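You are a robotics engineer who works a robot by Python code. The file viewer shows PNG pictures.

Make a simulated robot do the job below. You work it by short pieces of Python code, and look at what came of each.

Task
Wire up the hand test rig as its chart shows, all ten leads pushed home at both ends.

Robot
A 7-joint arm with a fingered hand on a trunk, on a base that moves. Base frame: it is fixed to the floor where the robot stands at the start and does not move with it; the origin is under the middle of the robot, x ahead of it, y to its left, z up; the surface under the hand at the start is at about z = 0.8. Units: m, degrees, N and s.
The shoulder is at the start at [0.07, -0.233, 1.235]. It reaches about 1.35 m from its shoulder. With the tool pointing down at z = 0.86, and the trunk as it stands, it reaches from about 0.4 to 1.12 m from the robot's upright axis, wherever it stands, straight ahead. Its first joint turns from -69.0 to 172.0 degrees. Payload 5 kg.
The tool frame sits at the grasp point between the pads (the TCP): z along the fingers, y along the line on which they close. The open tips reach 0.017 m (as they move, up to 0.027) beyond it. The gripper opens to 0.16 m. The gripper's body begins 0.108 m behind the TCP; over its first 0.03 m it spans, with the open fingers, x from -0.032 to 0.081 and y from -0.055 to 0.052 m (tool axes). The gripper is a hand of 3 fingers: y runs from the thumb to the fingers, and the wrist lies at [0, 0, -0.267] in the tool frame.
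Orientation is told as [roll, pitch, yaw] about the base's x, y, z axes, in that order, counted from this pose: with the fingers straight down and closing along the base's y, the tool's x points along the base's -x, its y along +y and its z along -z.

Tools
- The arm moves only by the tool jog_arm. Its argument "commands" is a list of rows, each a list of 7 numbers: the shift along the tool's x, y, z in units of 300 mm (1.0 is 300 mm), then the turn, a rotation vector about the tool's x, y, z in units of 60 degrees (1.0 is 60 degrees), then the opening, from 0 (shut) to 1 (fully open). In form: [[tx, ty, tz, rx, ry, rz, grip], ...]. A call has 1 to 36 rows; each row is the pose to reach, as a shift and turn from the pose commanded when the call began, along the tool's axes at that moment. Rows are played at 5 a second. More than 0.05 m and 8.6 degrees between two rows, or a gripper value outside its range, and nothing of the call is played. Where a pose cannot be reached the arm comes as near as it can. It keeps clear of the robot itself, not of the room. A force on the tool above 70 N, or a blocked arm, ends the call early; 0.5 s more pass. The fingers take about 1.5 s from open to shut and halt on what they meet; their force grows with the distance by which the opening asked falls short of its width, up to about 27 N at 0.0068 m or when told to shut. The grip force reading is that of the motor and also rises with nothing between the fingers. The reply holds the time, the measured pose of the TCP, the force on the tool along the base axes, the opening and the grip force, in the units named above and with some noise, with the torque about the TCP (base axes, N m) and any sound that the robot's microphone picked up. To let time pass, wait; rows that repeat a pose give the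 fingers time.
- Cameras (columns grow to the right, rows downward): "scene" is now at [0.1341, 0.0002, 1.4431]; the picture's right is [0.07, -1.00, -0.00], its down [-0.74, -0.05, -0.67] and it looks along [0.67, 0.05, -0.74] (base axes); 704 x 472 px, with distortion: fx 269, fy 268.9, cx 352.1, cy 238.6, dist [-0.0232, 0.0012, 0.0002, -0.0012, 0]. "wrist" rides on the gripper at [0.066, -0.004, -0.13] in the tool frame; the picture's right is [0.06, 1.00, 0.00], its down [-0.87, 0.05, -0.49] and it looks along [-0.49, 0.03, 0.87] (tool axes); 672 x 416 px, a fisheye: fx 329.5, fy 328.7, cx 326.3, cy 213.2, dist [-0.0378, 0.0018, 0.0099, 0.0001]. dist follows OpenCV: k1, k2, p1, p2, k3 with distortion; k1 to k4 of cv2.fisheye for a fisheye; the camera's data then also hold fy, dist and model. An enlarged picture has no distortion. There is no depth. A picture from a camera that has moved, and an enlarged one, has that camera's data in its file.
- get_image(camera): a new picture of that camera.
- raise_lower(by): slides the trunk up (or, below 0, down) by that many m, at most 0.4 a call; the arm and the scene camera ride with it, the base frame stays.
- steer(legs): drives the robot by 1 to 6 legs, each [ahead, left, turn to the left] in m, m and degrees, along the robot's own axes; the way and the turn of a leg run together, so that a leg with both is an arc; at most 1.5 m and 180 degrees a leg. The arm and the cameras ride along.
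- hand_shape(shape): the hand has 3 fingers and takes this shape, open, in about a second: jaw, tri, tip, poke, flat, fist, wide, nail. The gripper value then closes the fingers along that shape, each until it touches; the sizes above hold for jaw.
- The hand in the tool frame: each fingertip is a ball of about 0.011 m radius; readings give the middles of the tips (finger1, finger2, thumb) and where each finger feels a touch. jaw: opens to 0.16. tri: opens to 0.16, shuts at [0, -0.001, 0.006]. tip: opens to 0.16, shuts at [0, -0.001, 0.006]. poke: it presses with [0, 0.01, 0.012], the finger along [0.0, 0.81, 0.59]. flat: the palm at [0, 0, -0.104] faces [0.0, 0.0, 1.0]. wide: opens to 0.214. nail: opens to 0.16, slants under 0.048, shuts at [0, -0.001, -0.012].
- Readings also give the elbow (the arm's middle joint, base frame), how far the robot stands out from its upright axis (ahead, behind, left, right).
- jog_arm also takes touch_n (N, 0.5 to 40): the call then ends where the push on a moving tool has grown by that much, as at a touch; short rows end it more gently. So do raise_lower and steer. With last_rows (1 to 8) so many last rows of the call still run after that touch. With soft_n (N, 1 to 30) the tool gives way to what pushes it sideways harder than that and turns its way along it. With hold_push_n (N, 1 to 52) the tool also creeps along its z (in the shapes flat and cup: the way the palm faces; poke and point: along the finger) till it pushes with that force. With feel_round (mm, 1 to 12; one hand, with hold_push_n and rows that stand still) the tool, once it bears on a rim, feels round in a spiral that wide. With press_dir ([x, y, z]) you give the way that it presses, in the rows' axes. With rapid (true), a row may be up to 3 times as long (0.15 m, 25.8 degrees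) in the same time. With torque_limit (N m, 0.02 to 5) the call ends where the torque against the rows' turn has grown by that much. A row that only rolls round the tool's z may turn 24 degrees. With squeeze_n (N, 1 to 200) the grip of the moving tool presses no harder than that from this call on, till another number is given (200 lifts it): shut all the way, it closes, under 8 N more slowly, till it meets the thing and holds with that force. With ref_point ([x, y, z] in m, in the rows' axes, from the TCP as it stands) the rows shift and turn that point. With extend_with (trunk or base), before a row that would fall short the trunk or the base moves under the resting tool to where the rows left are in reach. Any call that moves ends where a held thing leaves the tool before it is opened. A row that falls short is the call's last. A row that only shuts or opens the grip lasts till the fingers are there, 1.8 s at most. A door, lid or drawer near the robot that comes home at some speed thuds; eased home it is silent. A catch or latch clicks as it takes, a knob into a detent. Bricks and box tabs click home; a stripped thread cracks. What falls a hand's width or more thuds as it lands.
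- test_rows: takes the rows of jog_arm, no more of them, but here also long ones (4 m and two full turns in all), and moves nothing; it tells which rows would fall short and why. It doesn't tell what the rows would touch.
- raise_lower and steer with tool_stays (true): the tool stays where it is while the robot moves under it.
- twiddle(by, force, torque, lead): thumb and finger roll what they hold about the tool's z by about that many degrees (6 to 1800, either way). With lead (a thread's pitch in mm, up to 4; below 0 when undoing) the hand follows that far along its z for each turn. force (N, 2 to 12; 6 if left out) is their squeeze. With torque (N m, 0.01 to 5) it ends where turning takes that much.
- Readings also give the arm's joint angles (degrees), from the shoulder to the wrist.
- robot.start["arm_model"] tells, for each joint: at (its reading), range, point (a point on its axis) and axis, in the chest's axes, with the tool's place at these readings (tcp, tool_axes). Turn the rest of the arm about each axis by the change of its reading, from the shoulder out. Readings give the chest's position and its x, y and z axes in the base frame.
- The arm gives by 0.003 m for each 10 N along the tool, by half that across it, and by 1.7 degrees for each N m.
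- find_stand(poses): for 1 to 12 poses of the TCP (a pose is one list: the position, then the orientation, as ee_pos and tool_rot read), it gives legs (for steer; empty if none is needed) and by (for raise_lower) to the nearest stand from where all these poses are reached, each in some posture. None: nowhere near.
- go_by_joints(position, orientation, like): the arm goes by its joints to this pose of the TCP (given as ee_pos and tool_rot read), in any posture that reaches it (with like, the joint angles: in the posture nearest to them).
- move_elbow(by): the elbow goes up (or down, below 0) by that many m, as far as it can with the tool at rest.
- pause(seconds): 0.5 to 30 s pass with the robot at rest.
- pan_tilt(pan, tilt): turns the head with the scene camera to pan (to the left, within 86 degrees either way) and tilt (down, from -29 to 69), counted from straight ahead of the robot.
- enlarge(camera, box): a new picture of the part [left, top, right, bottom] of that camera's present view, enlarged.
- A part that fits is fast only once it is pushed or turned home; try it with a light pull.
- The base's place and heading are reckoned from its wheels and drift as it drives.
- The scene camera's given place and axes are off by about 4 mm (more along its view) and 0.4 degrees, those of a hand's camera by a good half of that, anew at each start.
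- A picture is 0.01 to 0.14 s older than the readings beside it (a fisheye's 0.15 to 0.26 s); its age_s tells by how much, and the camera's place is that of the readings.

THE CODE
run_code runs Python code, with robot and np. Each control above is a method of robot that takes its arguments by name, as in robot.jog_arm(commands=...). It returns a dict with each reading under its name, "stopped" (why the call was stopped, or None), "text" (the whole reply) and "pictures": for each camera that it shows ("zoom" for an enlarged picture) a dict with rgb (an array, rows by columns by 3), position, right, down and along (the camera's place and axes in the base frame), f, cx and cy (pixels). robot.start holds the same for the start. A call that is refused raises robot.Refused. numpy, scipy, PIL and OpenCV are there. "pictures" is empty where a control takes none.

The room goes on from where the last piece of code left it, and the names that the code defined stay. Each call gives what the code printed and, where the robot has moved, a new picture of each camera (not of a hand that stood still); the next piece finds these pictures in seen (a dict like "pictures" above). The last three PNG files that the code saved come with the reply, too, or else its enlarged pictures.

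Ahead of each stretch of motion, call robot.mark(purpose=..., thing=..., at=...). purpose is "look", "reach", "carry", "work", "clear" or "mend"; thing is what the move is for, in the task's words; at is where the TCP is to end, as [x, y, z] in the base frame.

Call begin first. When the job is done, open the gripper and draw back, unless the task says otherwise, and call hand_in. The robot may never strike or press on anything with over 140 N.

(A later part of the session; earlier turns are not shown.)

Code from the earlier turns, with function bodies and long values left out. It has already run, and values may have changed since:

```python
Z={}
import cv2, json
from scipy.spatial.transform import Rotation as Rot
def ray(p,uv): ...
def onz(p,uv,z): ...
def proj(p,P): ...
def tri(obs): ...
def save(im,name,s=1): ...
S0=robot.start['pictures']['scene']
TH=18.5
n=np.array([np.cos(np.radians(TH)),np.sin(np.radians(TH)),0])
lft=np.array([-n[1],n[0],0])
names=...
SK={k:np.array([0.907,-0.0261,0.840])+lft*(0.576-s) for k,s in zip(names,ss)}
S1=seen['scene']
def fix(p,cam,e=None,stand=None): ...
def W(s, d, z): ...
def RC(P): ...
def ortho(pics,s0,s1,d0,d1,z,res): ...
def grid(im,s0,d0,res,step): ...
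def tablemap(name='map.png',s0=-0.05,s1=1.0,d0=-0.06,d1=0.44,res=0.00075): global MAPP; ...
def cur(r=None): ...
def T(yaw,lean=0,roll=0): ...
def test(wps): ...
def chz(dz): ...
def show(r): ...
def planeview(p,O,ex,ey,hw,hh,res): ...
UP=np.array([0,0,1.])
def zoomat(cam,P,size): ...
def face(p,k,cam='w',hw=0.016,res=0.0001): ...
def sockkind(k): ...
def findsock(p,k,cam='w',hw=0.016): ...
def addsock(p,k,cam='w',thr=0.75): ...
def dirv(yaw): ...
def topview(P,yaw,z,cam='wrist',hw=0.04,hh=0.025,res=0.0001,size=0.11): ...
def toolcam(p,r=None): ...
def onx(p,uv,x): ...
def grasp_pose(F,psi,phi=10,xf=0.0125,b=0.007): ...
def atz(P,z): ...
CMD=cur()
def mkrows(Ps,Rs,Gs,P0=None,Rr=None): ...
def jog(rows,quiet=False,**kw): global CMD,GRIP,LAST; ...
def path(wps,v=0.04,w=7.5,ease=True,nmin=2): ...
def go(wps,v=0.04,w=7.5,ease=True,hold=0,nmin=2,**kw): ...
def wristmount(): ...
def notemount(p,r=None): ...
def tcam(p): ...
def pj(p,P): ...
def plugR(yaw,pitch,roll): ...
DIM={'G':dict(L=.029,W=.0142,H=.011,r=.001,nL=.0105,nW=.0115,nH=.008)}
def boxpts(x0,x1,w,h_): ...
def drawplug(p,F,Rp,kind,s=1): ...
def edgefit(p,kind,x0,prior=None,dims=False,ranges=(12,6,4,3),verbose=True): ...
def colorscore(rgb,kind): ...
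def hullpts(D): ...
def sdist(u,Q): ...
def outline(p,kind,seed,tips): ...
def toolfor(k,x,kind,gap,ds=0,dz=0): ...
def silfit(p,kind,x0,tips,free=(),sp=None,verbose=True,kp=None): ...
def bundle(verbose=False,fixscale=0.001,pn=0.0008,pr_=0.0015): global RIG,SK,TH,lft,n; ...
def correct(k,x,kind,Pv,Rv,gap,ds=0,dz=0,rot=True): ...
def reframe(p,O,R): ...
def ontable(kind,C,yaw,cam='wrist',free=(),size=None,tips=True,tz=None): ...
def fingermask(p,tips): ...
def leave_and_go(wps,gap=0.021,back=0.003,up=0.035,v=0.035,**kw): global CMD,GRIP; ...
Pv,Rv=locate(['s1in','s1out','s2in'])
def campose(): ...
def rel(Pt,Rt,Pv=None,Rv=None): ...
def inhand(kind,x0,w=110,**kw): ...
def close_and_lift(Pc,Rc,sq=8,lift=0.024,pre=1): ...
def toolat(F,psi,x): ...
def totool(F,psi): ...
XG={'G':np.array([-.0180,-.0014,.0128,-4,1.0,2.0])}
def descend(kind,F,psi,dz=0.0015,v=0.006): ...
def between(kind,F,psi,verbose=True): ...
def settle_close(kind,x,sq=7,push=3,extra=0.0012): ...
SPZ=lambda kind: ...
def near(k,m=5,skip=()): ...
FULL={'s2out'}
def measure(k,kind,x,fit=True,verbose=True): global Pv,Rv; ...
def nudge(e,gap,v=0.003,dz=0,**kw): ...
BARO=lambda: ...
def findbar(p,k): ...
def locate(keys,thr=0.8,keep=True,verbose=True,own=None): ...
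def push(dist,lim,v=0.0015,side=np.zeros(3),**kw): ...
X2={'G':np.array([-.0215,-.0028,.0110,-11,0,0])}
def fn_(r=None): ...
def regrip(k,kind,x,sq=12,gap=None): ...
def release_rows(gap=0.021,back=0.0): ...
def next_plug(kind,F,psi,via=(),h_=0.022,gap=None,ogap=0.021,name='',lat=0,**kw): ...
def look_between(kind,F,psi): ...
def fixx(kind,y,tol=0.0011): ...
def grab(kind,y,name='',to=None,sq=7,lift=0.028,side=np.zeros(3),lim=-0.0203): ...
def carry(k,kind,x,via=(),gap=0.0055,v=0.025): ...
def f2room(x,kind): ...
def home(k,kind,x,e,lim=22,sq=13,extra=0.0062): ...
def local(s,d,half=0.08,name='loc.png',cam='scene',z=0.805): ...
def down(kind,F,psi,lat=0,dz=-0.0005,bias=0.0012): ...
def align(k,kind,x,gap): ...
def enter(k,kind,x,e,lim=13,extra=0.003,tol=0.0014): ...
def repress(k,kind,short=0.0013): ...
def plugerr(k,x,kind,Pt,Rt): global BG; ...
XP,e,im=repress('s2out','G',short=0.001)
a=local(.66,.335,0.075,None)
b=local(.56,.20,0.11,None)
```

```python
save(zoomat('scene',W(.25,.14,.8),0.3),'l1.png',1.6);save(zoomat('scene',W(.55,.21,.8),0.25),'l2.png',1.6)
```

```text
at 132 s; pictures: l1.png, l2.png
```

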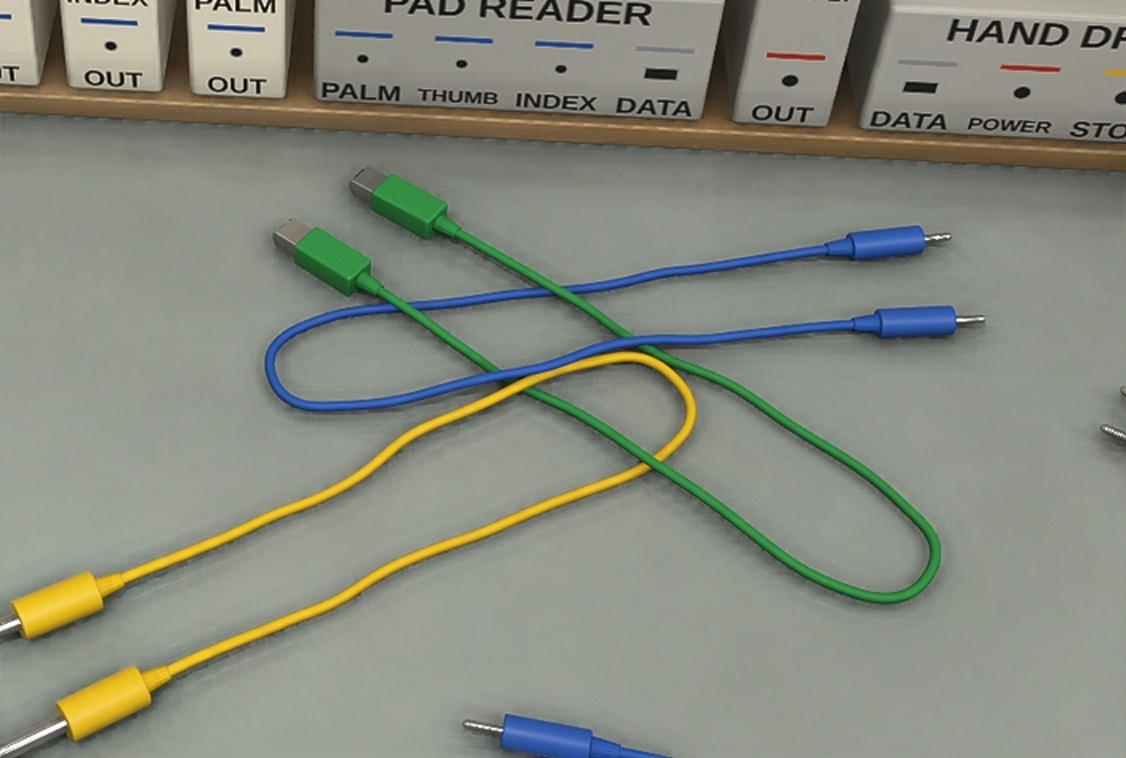

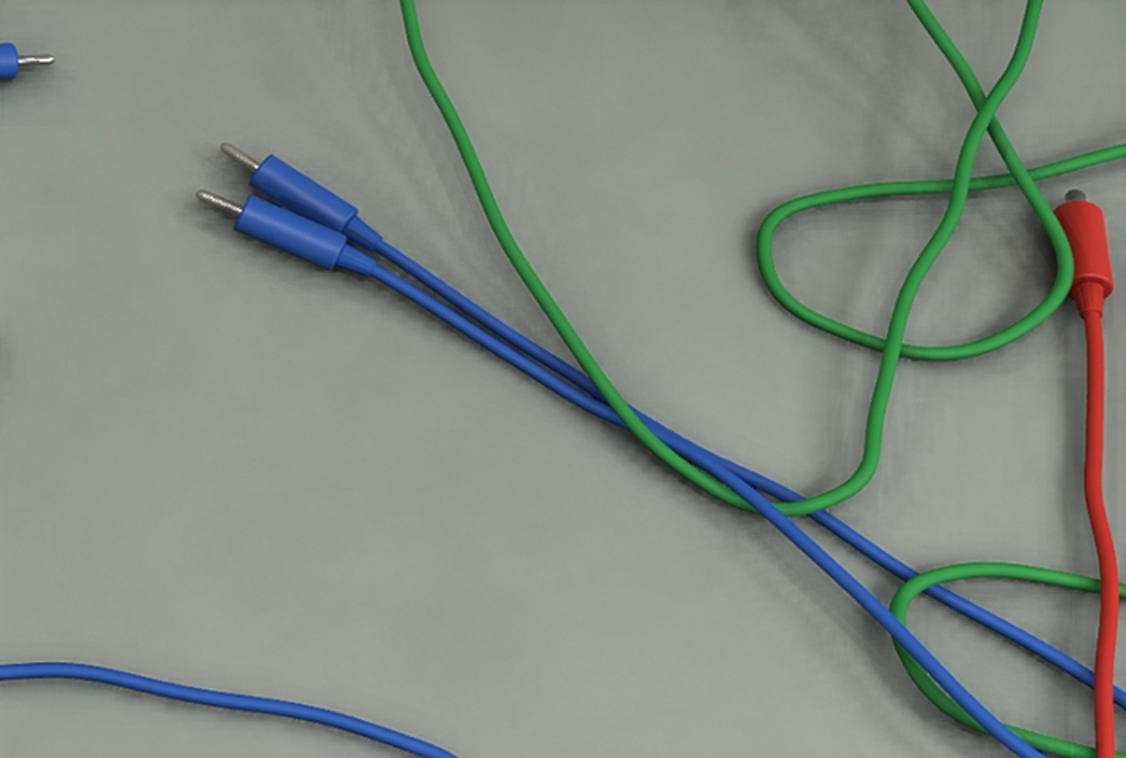

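```python
F,psi,ia=ontable('B',W(.389,.100,.8),-67,'scene',free=['L','W'])
XG['B']=np.array([-.0162,-.0008,.0133,-2,1.0,1.5])
F,psi,ib=next_plug('B',F,psi,via=[(W(.54,.11,.905),T(-10),0.019)],name='blue lead, first plug',gap=0.019)
F,psi,ib=ontable('B',F-dirv(psi)*.0148,psi,free=['L','W'])
save(np.hstack([cv2.resize(ia,(672,672)),ib]),'h2.png')
```

```text
B scene F rig [0.4024 0.1008 0.8065] yaw -64.9 [29.79 11.46]
t 137.0 rig [0.3872 0.1034 0.8426] rpy [-1.2, -1.1, -62.7] F(s,-d,z) [-0.3 -0.2 -0.7] T [-0.01, 0.05, 0.0] gap 0.0184 gf 0.1 q [106, 39, -117, 111, -72, 6, 151] stop None
    fingertips: [[0.0153, 0.0209, 0.0051], [-0.0155, 0.0215, 0.0072], [0.0, -0.0209, 0.0048]]
    joints allow a turn about the tool's z of: [20.0, -330.0]
    meas-cmd mm (s,d,z) [1.1 0.9 1.1] rot [ 0.02 -0.37  0.14]
B wrist F rig [0.4028 0.101  0.8065] yaw -64.3 []
B wrist F rig [0.4025 0.1009 0.8065] yaw -65.2 [29.57 11.86]
at 137 s; pictures: scene, wrist, h2.png
```

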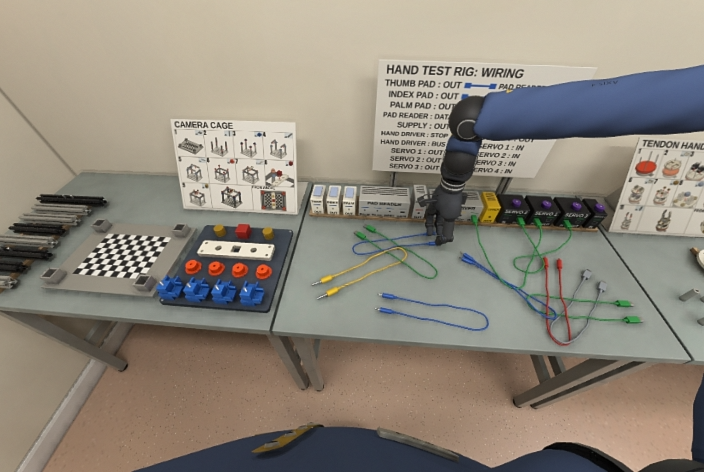

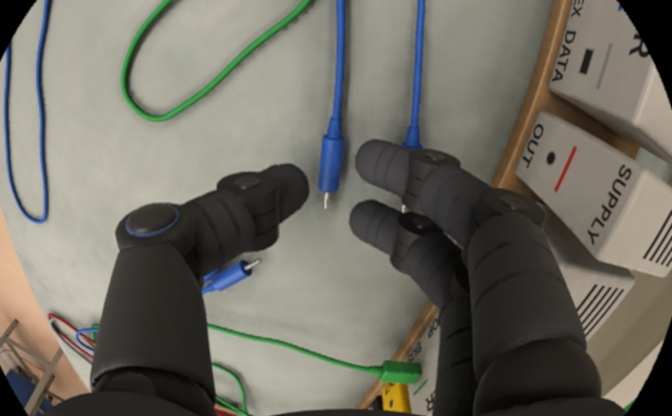

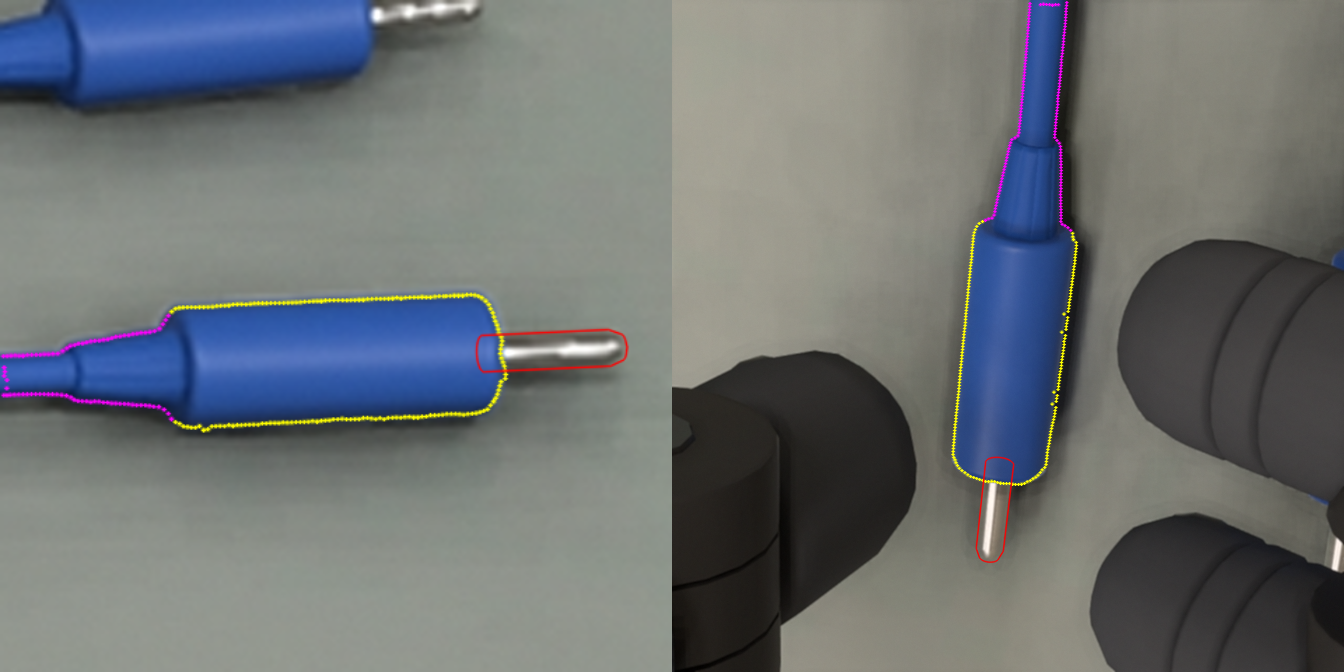

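```python
DIM['B'].update(L=.0297,W=.0117,H=.0117)
XG['B'][2]=.0130
F,psi,ib=ontable('B',F-dirv(psi)*.0148,psi)
y,im=down('B',F,psi,bias=0.0005);y=fixx('B',y,tol=0.0015)
y1,im0=grab('B',y,'blue lead plug to THUMB PAD OUT','thumb',sq=5,lim=-0.019);save(im0,'h1.png')
```

```text
B wrist F rig [0.4024 0.101  0.8069] yaw -65.3 []
t 138.2 rig [0.382  0.1017 0.8186] rpy [-1.2, -1.0, -63.3] F(s,-d,z) [0.8 0.8 2.8] T [0.05, -0.04, 0.0] gap 0.0183 gf 0.1 q [104, 38, -118, 110, -70, 4, 151] stop None
    fingertips: [[0.0153, 0.0209, 0.0051], [-0.0155, 0.0215, 0.0072], [0.0, -0.0209, 0.0048]]
    touch: [[0.0214, 0.0176, 0.0181], [-0.0087, 0.0184, 0.0187], -]
    joints allow a turn about the tool's z of: [20.0, -330.0]
    meas-cmd mm (s,d,z) [-0.8 -0.6  0.9] rot [ 0.02 -0.62  0.06]
fit F mm [-17.38  -0.83  12.54] ypr [-1.9  1.1  0. ] sd [0.16 0.03 0.25 0.11 0.2  0.01] n 279 med px 0.79 {}
kinematic z 13.1
t 139.5 rig [0.382  0.102  0.8183] rpy [-1.2, -0.9, -63.2] F(s,-d,z) [-0.3  0.3  2. ] T [-0.01, -0.02, 0.02] gap 0.0043 gf 5.3 q [104, 38, -118, 110, -70, 4, 151] stop None
    mean force: [0.57, 0.45, 3.28]
    fingertips: [[0.0151, 0.0141, 0.0059], [-0.0142, 0.0119, 0.0057], [0.0007, -0.0125, 0.0051]]
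    touch: [[0.0117, 0.0074, 0.0108], [-0.0142, 0.0045, 0.0095], [-0.0008, -0.0058, 0.01]]
    joints allow a turn about the tool's z of: [20.0, -330.0]
    meas-cmd mm (s,d,z) [0. 0. 0.] rot [0. 0. 0.]
fit F mm [-18.29  -0.82  12.78] ypr [-5.6  1.   0. ] sd [0.28 0.12 0.41 0.31 0.96 0.01] n 52 med px 0.51 {}
t 140.9 rig [0.3835 0.1026 0.8298] rpy [-1.2, -1.0, -63.2] F(s,-d,z) [ 0.8  0.4 -0.6] T [0.01, 0.03, 0.01] gap 0.0 gf 5.2 q [105, 38, -117, 111, -71, 5, 151] stop stopped in row 4: the held thing left the tool; the commanded pose is now the measured one
    fingertips: [[0.0147, 0.009, 0.0057], [-0.0149, 0.0068, 0.0061], [-0.0005, -0.0079, 0.0053]]
    joints allow a turn about the tool's z of: [20.0, -330.0]
    stopped in row 4: the held thing left the tool; the commanded pose is now the measured one
    meas-cmd mm (s,d,z) [0. 0. 0.] rot [0. 0. 0.]
at 141 s; pictures: scene, wrist, h1.png
```

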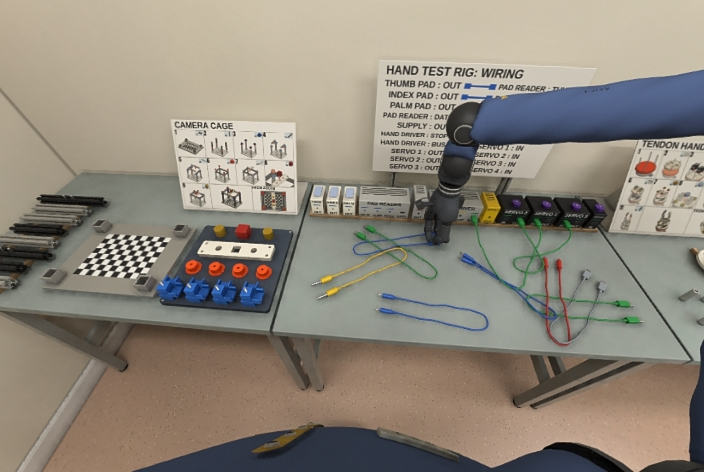

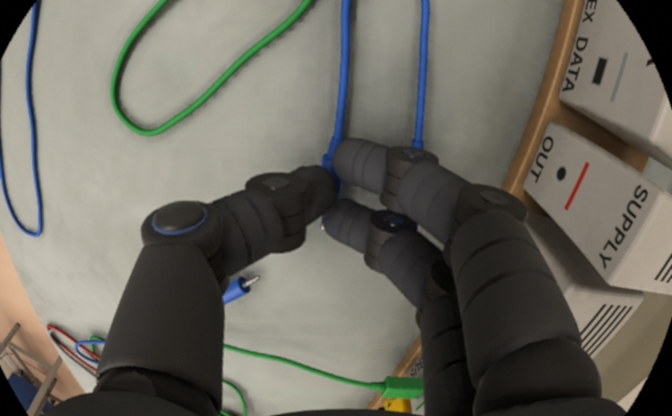

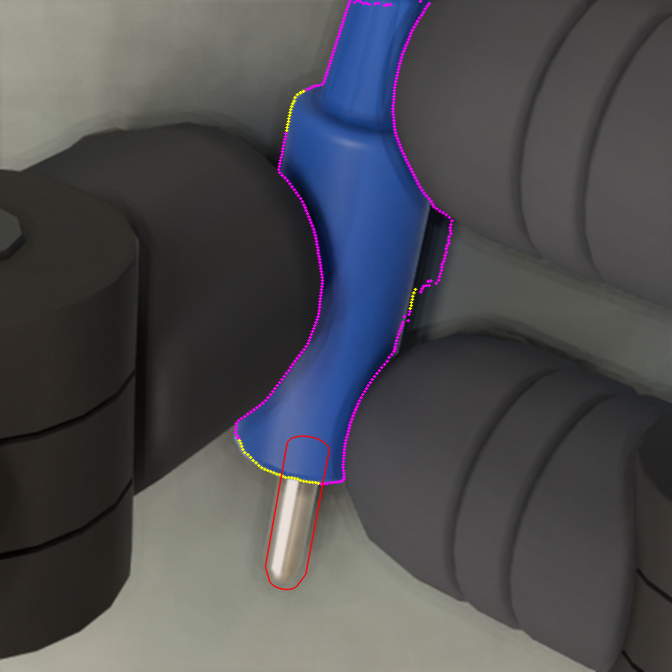

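```python
robot.mark(purpose='mend',thing='blue lead, first plug',at=list(W(.382,.135,.86)))
RG=T(psi+2)
go([(W(.385,.135,.858),RG,0.03)],v=0.02)
LAST=robot.hand_shape(shape='nail');GRIP=1.0
P=CMD[0];Pt=W(.383,.104,.828)
jog(mkrows([P]*4+[P+(Pt-P)*t for t in (0.05,0.15,0.35,0.6,0.85,1,1)],[RG]*11,[0.85,0.7,0.55,0.42,0.3,0.2,0.12,0.12,0.12,0.12,0.12]))
F,psi,ib=ontable('B',F-dirv(psi)*.0148,psi);save(ib,'h2.png')
Z['h1']=zoomat('scene',cur()[0],0.12);save(Z['h1'],'h1.png',1.5)
```

```text
t 142.2 rig [0.3842 0.1361 0.8563] rpy [0.0, 0.0, -63.3] F(s,-d,z) [-0.6 -0.3 -0.8] T [-0.01, 0.01, 0.03] gap 0.0286 gf 0.0 q [107, 41, -116, 117, -72, 5, 154] stop None
    fingertips: [[0.0153, 0.0245, 0.0069], [-0.0152, 0.025, 0.0056], [0.0004, -0.0274, 0.0047]]
    joints allow a turn about the tool's z of: [20.0, -330.0]
    meas-cmd mm (s,d,z) [-0.8  1.1 -1.7] rot [-0.    0.   -0.05]
t 149.0 rig [0.3804 0.1036 0.8286] rpy [-0.1, 0.0, -63.3] F(s,-d,z) [-0.  -0.1  0.5] T [-0.02, 0.0, 0.03] gap 0.0196 gf 0.1 q [104, 40, -116, 112, -70, 4, 151] stop None
    fingertips: [[0.0145, 0.0203, -0.0131], [-0.0147, 0.0203, -0.0117], [-0.0005, -0.0223, -0.0127]]
    joints allow a turn about the tool's z of: [20.0, -330.0]
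    meas-cmd mm (s,d,z) [-2.6 -0.4  0.6] rot [-0.04  0.09 -0.05]
B wrist F rig [0.4036 0.1026 0.8069] yaw -67.5 []
at 149 s; pictures: scene, wrist, h2.png, h1.png
```

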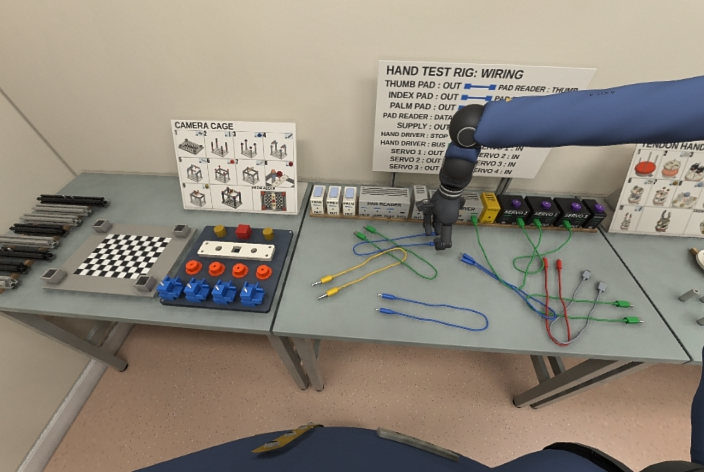

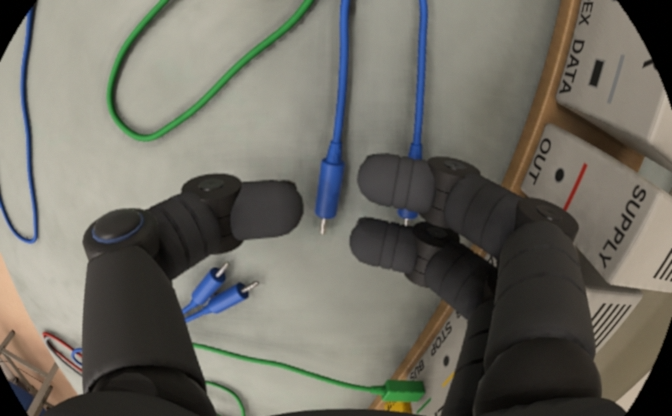

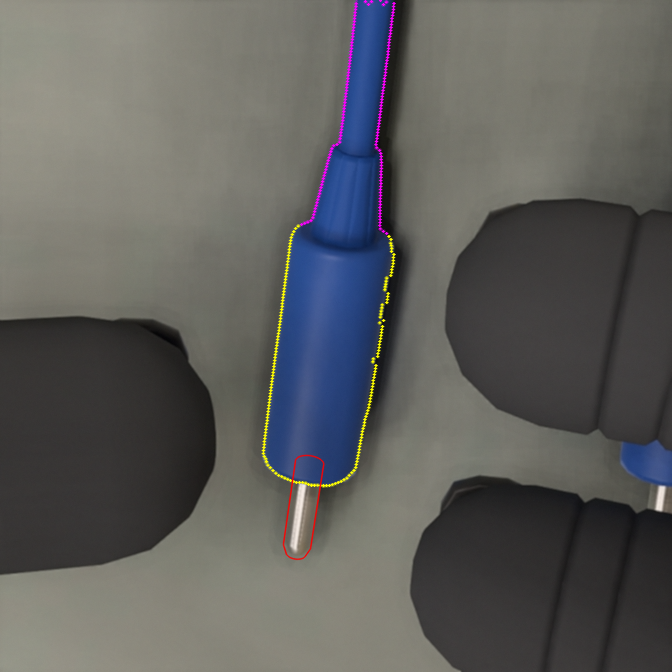

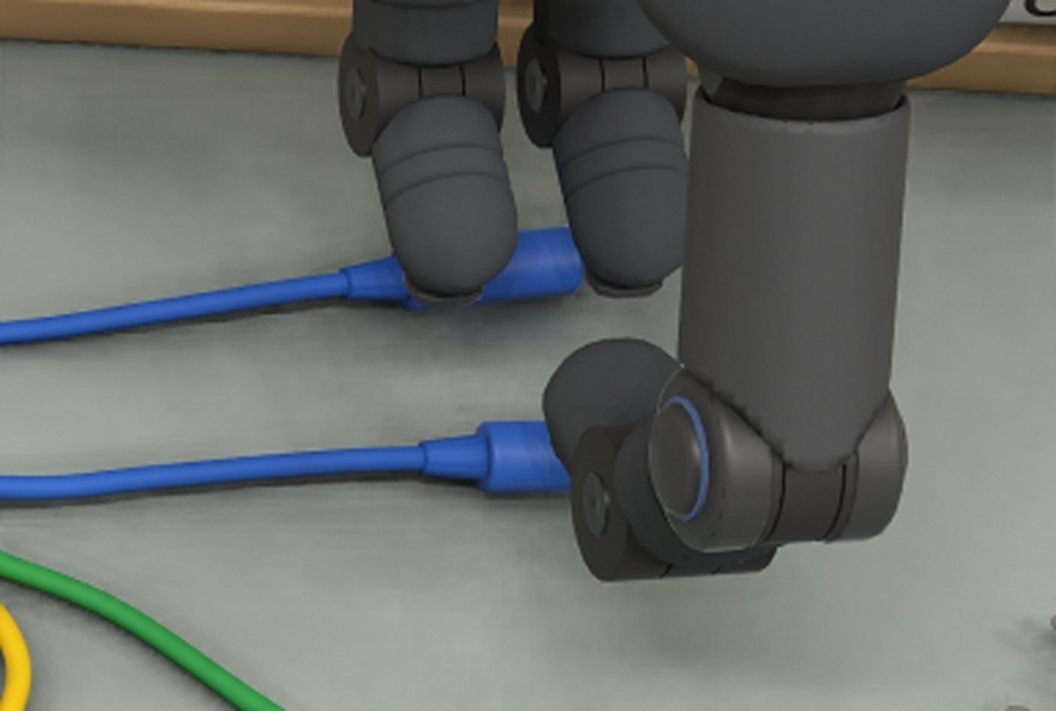

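```python
def isnail(): return LAST['shape']=='nail'
def _fm(p,tips):
    H_,W_=p['rgb'].shape[:2];m=np.zeros((H_,W_),np.uint8)
    for i,t in enumerate(tips):
        t=np.array(t);sg=1 if i<2 else -1
        for k in np.linspace(0,1,5):
            c=t+k*(np.array([0,sg*0.022,-0.014]) if isnail() else np.array([0,sg*0.013,-0.02]));u=pj(p,c);z=(c-p['position'])@p['along']
            cv2.circle(m,tuple(np.round(u).astype(int)),int((0.0122 if i<2 else 0.0132)*p['f']/z),1,-1)
    im=cv2.GaussianBlur(p['rgb'].astype(np.float32),(0,0),1.0);mx=im.max(2);mn=im.min(2)
    return (m>0)&(mx<105)&(mx-mn<30)
def plugzoom(kind,x):
    full=tcam(robot.get_image(camera='wrist')['pictures']['wrist']);a=plugR(*x[3:6])[:,0]
    u0=proj(full,x[:3]-a*0.038);u1=proj(full,x[:3]+a*(DIM[kind]['nL']+0.012));c=(u0+u1)/2;w=max(110,np.linalg.norm(u1-u0))
    Z['ih']=robot.enlarge(camera='wrist',box=[int(c[0]-w/2),int(c[1]-w/2),int(c[0]+w/2),int(c[1]+w/2)])['pictures']['zoom'];return Z['ih']
def inhand(kind,x0,**kw):
    return silfit(tcam(plugzoom(kind,np.array(x0,float))),kind,x0,LAST['fingertips'],**kw)
XG['B']=np.array([-.0158,-.0008,-.0066,-1,0,0])
G,RG=toolat(F,psi,XG['B']);G=G-np.cross(UP,dirv(psi))*0.001;Pc,Rc=rel(G+UP*0.002,RG)
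robot.mark(purpose='reach',thing='blue lead, first plug',at=list(G))
go([(Pc+UP*0.009,Rc,None),(Pc,Rc,None)],v=0.007,hold=1)
y,im=look_between('B',F,psi);save(im,'h2.png')
```

```text
t 150.9 rig [0.3903 0.1039 0.8024] rpy [0.6, 0.2, -66.5] F(s,-d,z) [ 1.1 -1.1  6.1] T [0.2, -0.16, -0.01] gap 0.0192 gf 0.1 q [103, 40, -117, 111, -69, 2, 153] stop None
    fingertips: [[0.0141, 0.0188, -0.0136], [-0.0147, 0.0203, -0.0117], [-0.0005, -0.0223, -0.0127]]
    touch: [[0.0158, 0.0399, -0.0081], -, -]
    joints allow a turn about the tool's z of: [20.0, -330.0]
    meas-cmd mm (s,d,z) [1.6 0.9 1.8] rot [ 0.2  -0.41 -0.04]
fit F mm [-13.05   0.13  -6.06] ypr [-1.  -0.3 -0. ] sd [0.18 0.04 0.27 0.13 0.2  0.01] n 240 med px 0.30 {}
kinematic z -2.9
at 151 s; pictures: scene, wrist, h2.png
```

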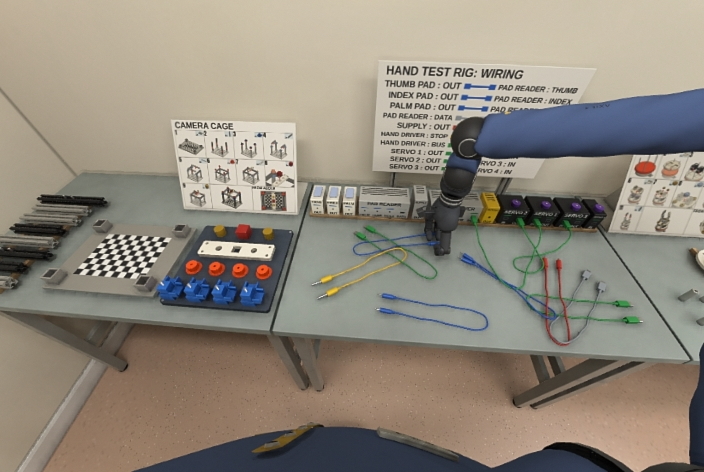

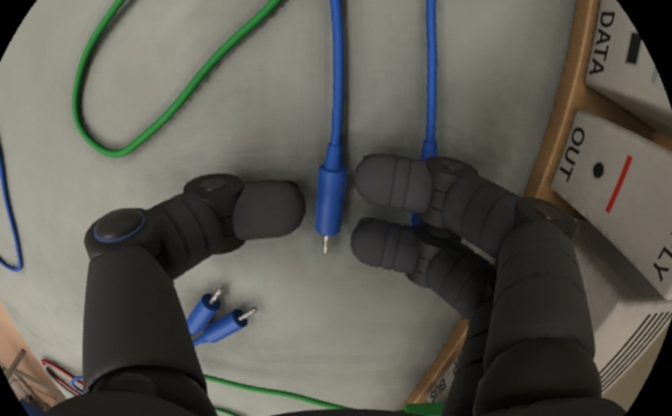

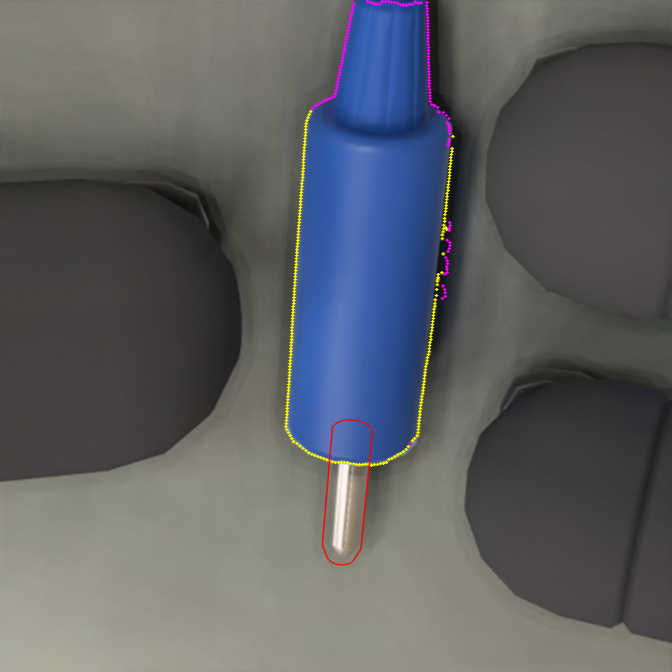

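```python
Pc=CMD[0]-dirv(psi)*0.002
jog(mkrows([Pc],[CMD[1]],[GRIP]),quiet=True)
jog(mkrows([Pc]*3,[CMD[1]]*3,[0,0,0]),squeeze_n=5,hold_push_n=3)
y0,i0=inhand('B',XG['B'],sp=[.005,.005,.001,10,1,.01])
robot.mark(purpose='carry',thing='blue lead plug to THUMB PAD OUT',at=list(SK['thumb']-n*0.025))
go([(CMD[0]+UP*0.03,CMD[1],None)],v=0.006)
if not LAST['stopped']:
    y1,i1=inhand('B',y0+[0,0,.002,0,0,0],sp=[.005,.005,.003,10,5,.01]);save(np.hstack([i0,i1]),'h2.png')
    Z['h1']=zoomat('scene',cur()[0],0.12);save(Z['h1'],'h1.png',1.5)
else: save(i0,'h2.png')
```

```text
t 153.2 rig [0.3868 0.1032 0.8043] rpy [0.4, 0.3, -66.5] F(s,-d,z) [0.8 0.5 3. ] T [0.11, -0.09, -0.01] gap 0.0038 gf 5.3 q [103, 40, -117, 111, -69, 2, 154] stop None
    mean force: [0.04, 0.03, 3.42]
    fingertips: [[0.0142, 0.0124, -0.0119], [-0.0145, 0.0123, -0.0113], [-0.0001, -0.0153, -0.0127]]
    touch: [[0.0145, 0.038, -0.0078], [-0.0128, 0.0037, -0.0025], [-0.0032, -0.0069, -0.0022]]
    joints allow a turn about the tool's z of: [20.0, -330.0]
    meas-cmd mm (s,d,z) [0. 0. 0.] rot [0. 0. 0.]
fit F mm [-14.26  -1.13  -6.22] ypr [-0.5  0.1  0. ] sd [0.63 0.17 0.92 0.41 1.   0.01] n 63 med px 0.40 {}
t 155.0 rig [0.3857 0.1056 0.834 ] rpy [0.1, 0.2, -66.5] F(s,-d,z) [0.5 0.3 0.1] T [-0.01, 0.03, -0.02] gap 0.0033 gf 5.0 q [104, 40, -116, 112, -71, 4, 154] stop None
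    fingertips: [[0.0151, 0.0118, -0.0104], [-0.0145, 0.0123, -0.0113], [-0.0001, -0.0153, -0.0127]]
    touch: [[0.0113, 0.0049, -0.0023], [-0.0135, 0.0032, -0.002], [-0.004, -0.0078, -0.0016]]
    joints allow a turn about the tool's z of: [20.0, -330.0]
    meas-cmd mm (s,d,z) [-1.1  2.4 -0.3] rot [-0.21  0.24  0.  ]
fit F mm [-17.43  -1.36  -1.7 ] ypr [-1.  -1.9  0. ] sd [0.59 0.17 0.63 0.42 2.57 0.01] n 94 med px 0.25 {}
at 155 s; pictures: scene, wrist, h2.png, h1.png
```

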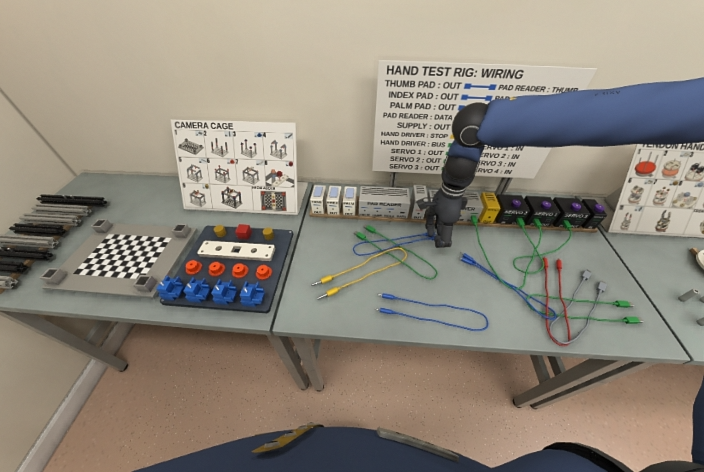

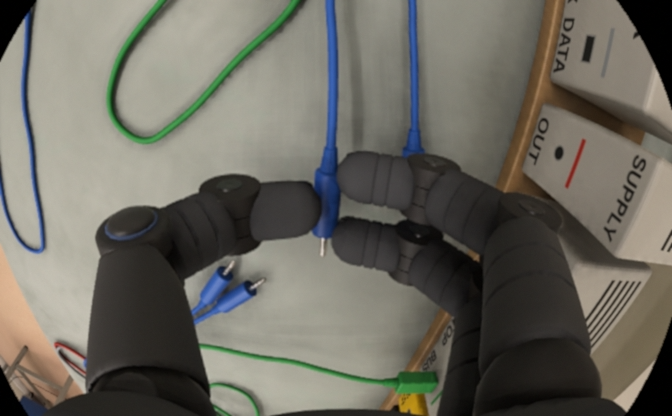

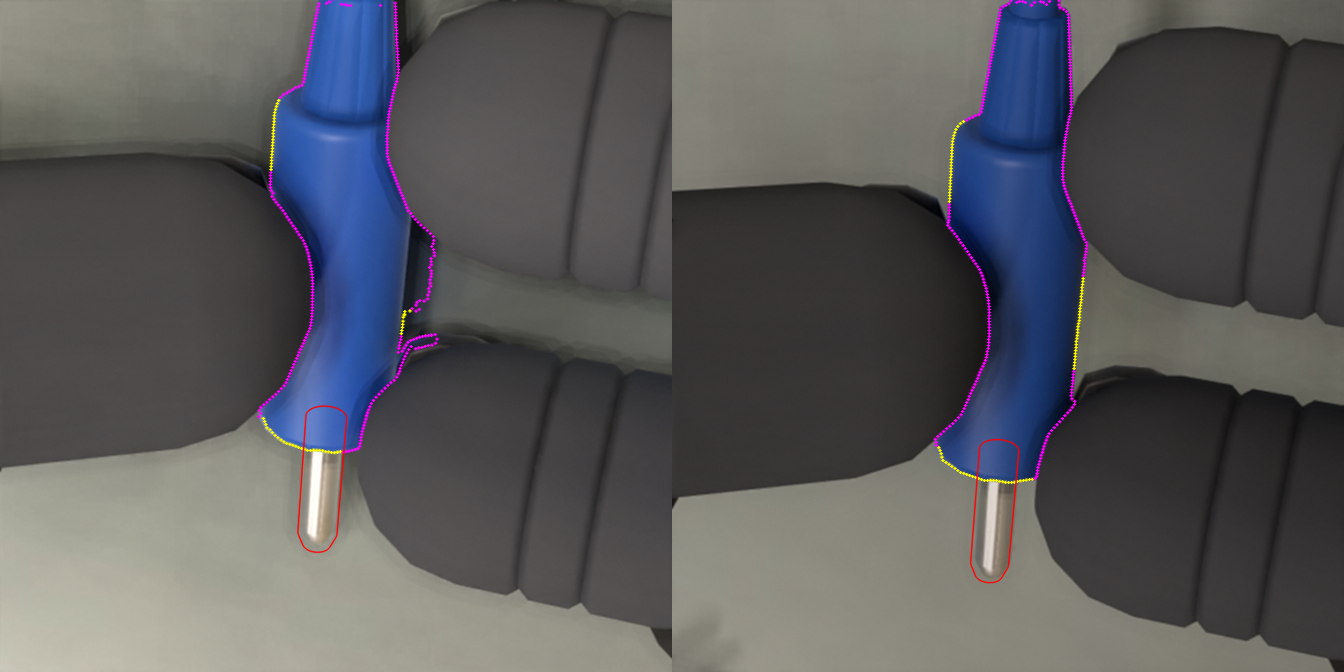

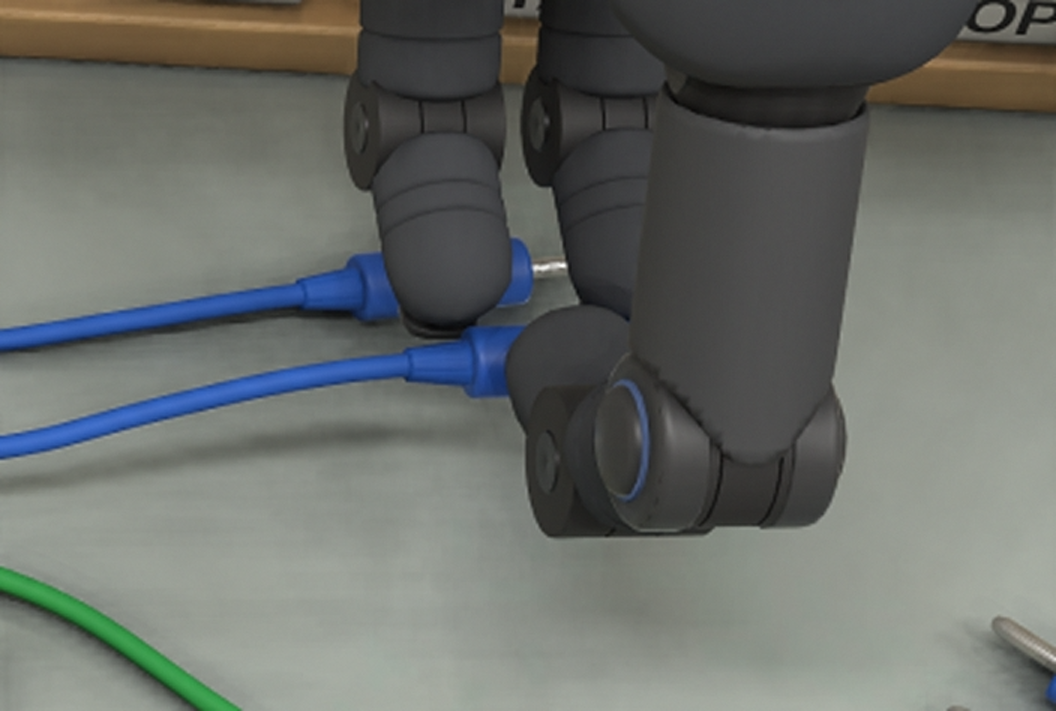

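```python
a=fix(S0,'s');b=fix(S1,'s')
for nm,u0,u1 in (('card bottom right',(190,229),(297,215)),('card top right',(160,135),(295,122)),('tray far right',(187,247),(293,228))):
    X,res=tri([(a,u0),(b,u1)]);print(nm,RC(X),res)
print('right card',RC(onz(b,(609,231),0.801)))
save(zoomat('scene',W(-.03,.03,.86),0.4),'l1.png',1.5)
```

```text
card bottom right [-0.074   0.0037  0.8042] [0.0015 0.0015]
card top right [-0.0716 -0.1388  1.0679] [0.0007 0.0007]
tray far right [-0.0783  0.0645  0.7918] [0.005 0.005]
right card [ 0.993 -0.004  0.801]
at 155 s; pictures: l1.png
```

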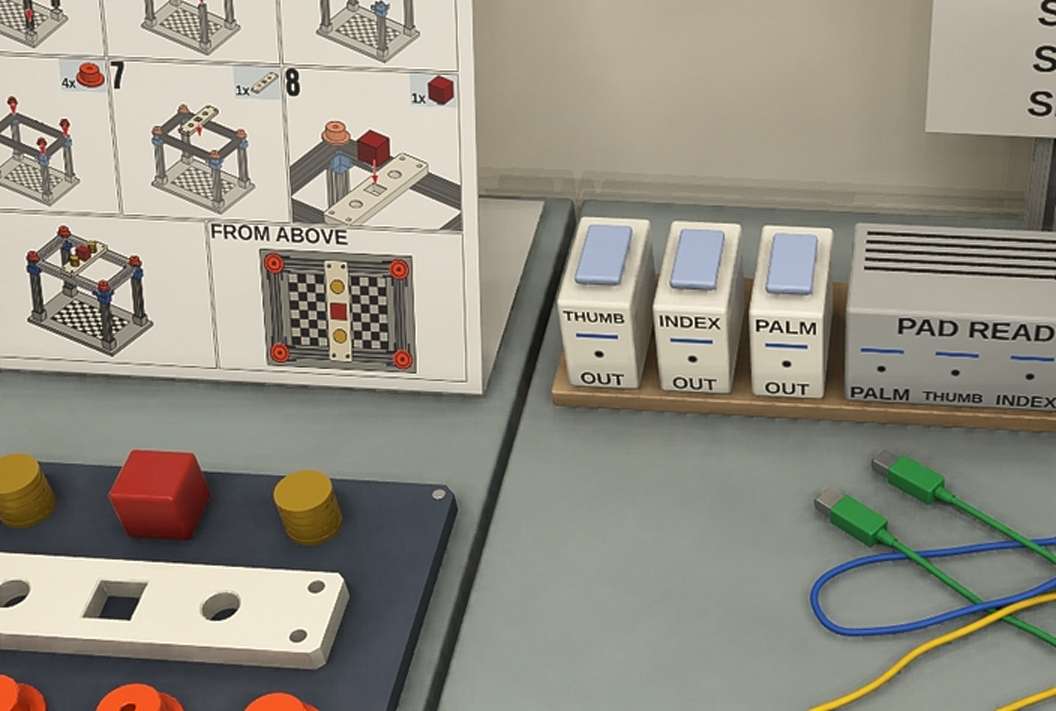

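```python
def near(k,m=5,skip=()):
    q=tcam(robot.get_image(camera='wrist')['pictures']['wrist']);Pv,Rv=campose();out=[]
    for kk in names:
        if kk in skip: continue
        X=Rv.T@(SK[kk]+(UP*0.013 if kk in FULL else 0)-Pv);uv=proj(q,X)
        if not(25<uv[0]<650 and 15<uv[1]<400) or np.linalg.norm(X)>0.33: continue
        c=q['position'];d=(X-c)/np.linalg.norm(X-c);hid=False
        for i,t in enumerate(LAST['fingertips']):
            sg=1 if i<2 else -1;t=np.array(t)
            chain=[t,t+[0,sg*.022,-.014],np.array([t[0],sg*.063,-.061]),np.array([t[0],sg*.025,-.10])] if isnail() else [t,np.array([t[0],t[1]+sg*.0155,-.013]),np.array([t[0],sg*.055,-.051]),np.array([t[0],sg*.025,-.10])]
            for A,B in zip(chain,chain[1:]):
                for u in np.linspace(0,1,6):
                    if np.linalg.norm(np.cross(A+u*(B-A)-c,d))<0.0155: hid=True
        if not hid: out.append((np.linalg.norm(X),kk))
    return [kk for _,kk in sorted(out)[:m]]
_fs=findsock
def findsock(p,k,cam='w',hw=0.016):
    uv,sc,off,im=_fs(p,k,cam,hw)
    return uv,(0 if k in FULL else sc),off,im
def measure(k,kind,x,fit=True,verbose=True,sz=.0002,spi=.3):
    global Pv,Rv
    Pv,Rv=locate([k]+near(k,4,skip=[k]),thr=0.8,own=k,verbose=verbose)
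    y,im=inhand(kind,x,sp=[.003,.003,sz,3,spi,1.0 if not DIM[kind].get('round') else .01])
    e,ypr=plugerr(k,y,kind,Pv,Rv)
    return y,e,im
XP=np.array([-.0172,-.0013,-.0020,-1,0,0])
XP,e,im=carry('thumb','B',XP,via=[(W(.33,.15,.89),T(-45),None),(W(.15,.19,.90),T(-10),None),(W(.01,.13,.865),T(TH),None)],v=0.035)
if im is not None: save(im,'h2.png')
Z['h1']=zoomat('scene',SK['thumb']-n*0.015,0.12);save(Z['h1'],'h1.png',1.5)
```

```text
t 159.1 rig [0.0004 0.0341 0.8363] rpy [0.3, 0.5, 17.9] F(s,-d,z) [ 0.  -0.3 -1. ] T [0.0, 0.01, -0.02] gap 0.004 gf 4.9 q [104, 0, -116, 84, -65, 17, 84] stop None
    fingertips: [[0.015, 0.0119, -0.012], [-0.0147, 0.0116, -0.0122], [-0.0001, -0.0153, -0.0127]]
    touch: [[0.0107, 0.0034, -0.0019], [-0.0142, 0.0044, -0.0023], [-0.0011, -0.0064, -0.0024]]
    joints allow a turn about the tool's z of: [90.0, -270.0]
    meas-cmd mm (s,d,z) [-0.2 -1.3 -1.3] rot [-0.15  0.34 -0.26]
  seen bar:thumb rpalm rthumb bar:rthumb | shift [ 2.  -2.9 -0.1] res 0.9
fit F mm [-17.18  -1.38  -1.99] ypr [-0.5 -0.   0. ] sd [0.14 0.08 0.19 0.22 0.3  0.01] n 90 med px 0.27 {}
nose tip off socket (s,gap,z) mm [ 5.36  0.84 -1.14] plug ypr [0.1 0.3 0.2] | body gap if level with socket 15.51
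at 159 s; pictures: scene, wrist, h2.png, h1.png
```

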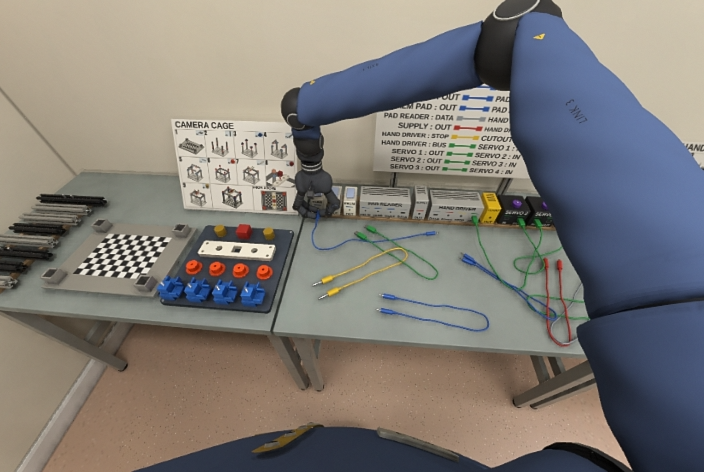

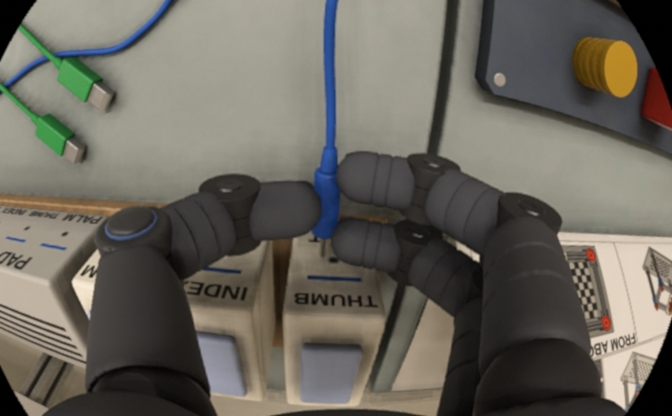

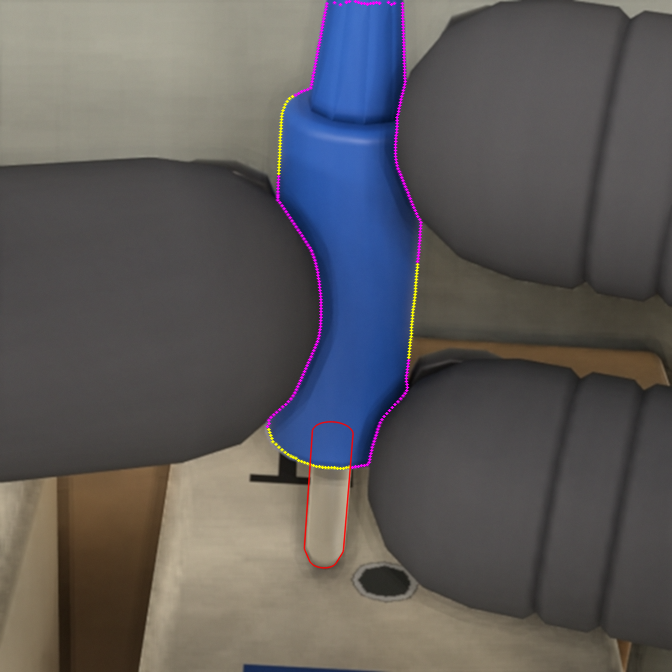

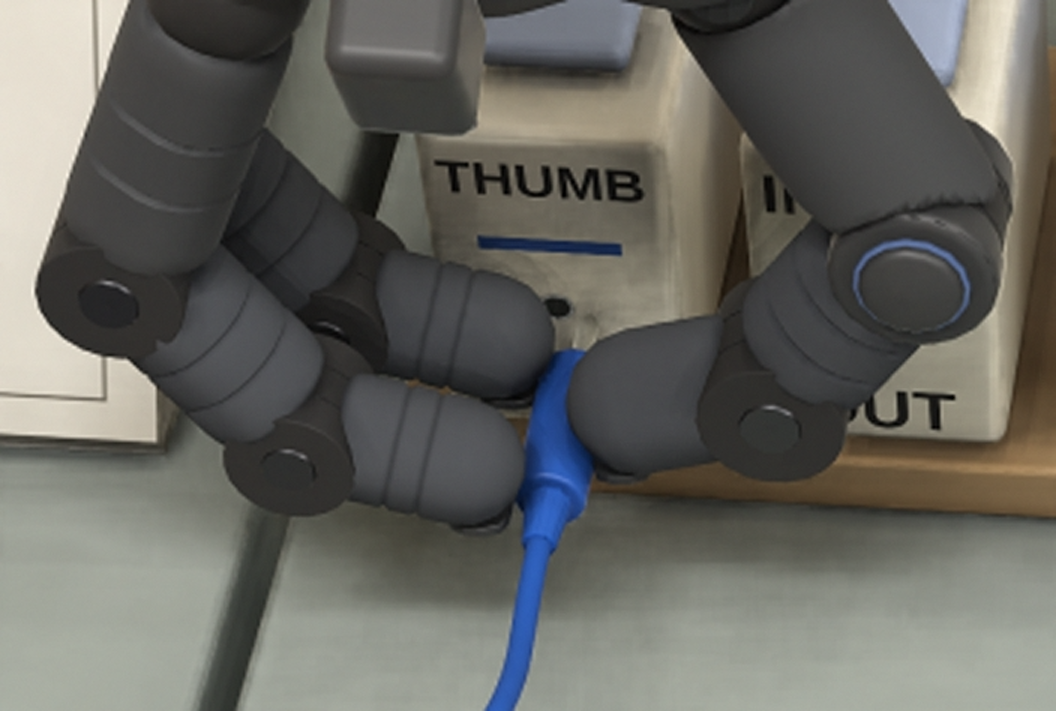

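```python
sc=fix(Z['h1'],'s');wv=fix(Z['ih'],'w')
def anchored(p,uv,X):
    d=ray(p,uv);q=dict(p);r_=X-p['position'];q['position']=p['position']+(r_-d*(r_@d));return q
u=lambda a,s=1.5:(np.array(a)+.5)/s-.5
X,res=tri([(anchored(sc,u((557,306)),SK['thumb']),u((571,326))),(anchored(wv,(385,581),SK['thumb']),(324,550))]);print('tip ball centre',(RC(X)-RC(SK['thumb']))*1000,res)
bundle()
XP,e,im=measure('thumb','B',XP)
```

```text
tip ball centre [4.675  5.5186 1.8412] [0.0014 0.0014]
rig [ 0.9093 -0.0307  0.8389] 17.302240587951438 0.9981442909661018 sd [0.0004 0.0003 0.0021 0.0012 0.0009]
scene [ 0.0021 -0.     -0.0048  0.0014  0.0014 -0.0002]
wrist [-0.0009  0.0009  0.0036  0.0009 -0.006   0.0017] [0.0003 0.0011 0.0019 0.0012 0.0008 0.0011]
  seen bar:thumb rpalm rthumb bar:rthumb | shift [ 2.  -3.  -0.2] res 1.1
fit F mm [-17.09  -1.47  -1.98] ypr [-0.5 -0.   0. ] sd [0.14 0.08 0.19 0.22 0.3  0.01] n 90 med px 0.25 {}
nose tip off socket (s,gap,z) mm [ 5.38  0.7  -1.31] plug ypr [0.2 0.3 0.2] | body gap if level with socket 15.49
at 159 s; pictures: 702_zoom.png, 704_zoom.png, 706_zoom.png
```

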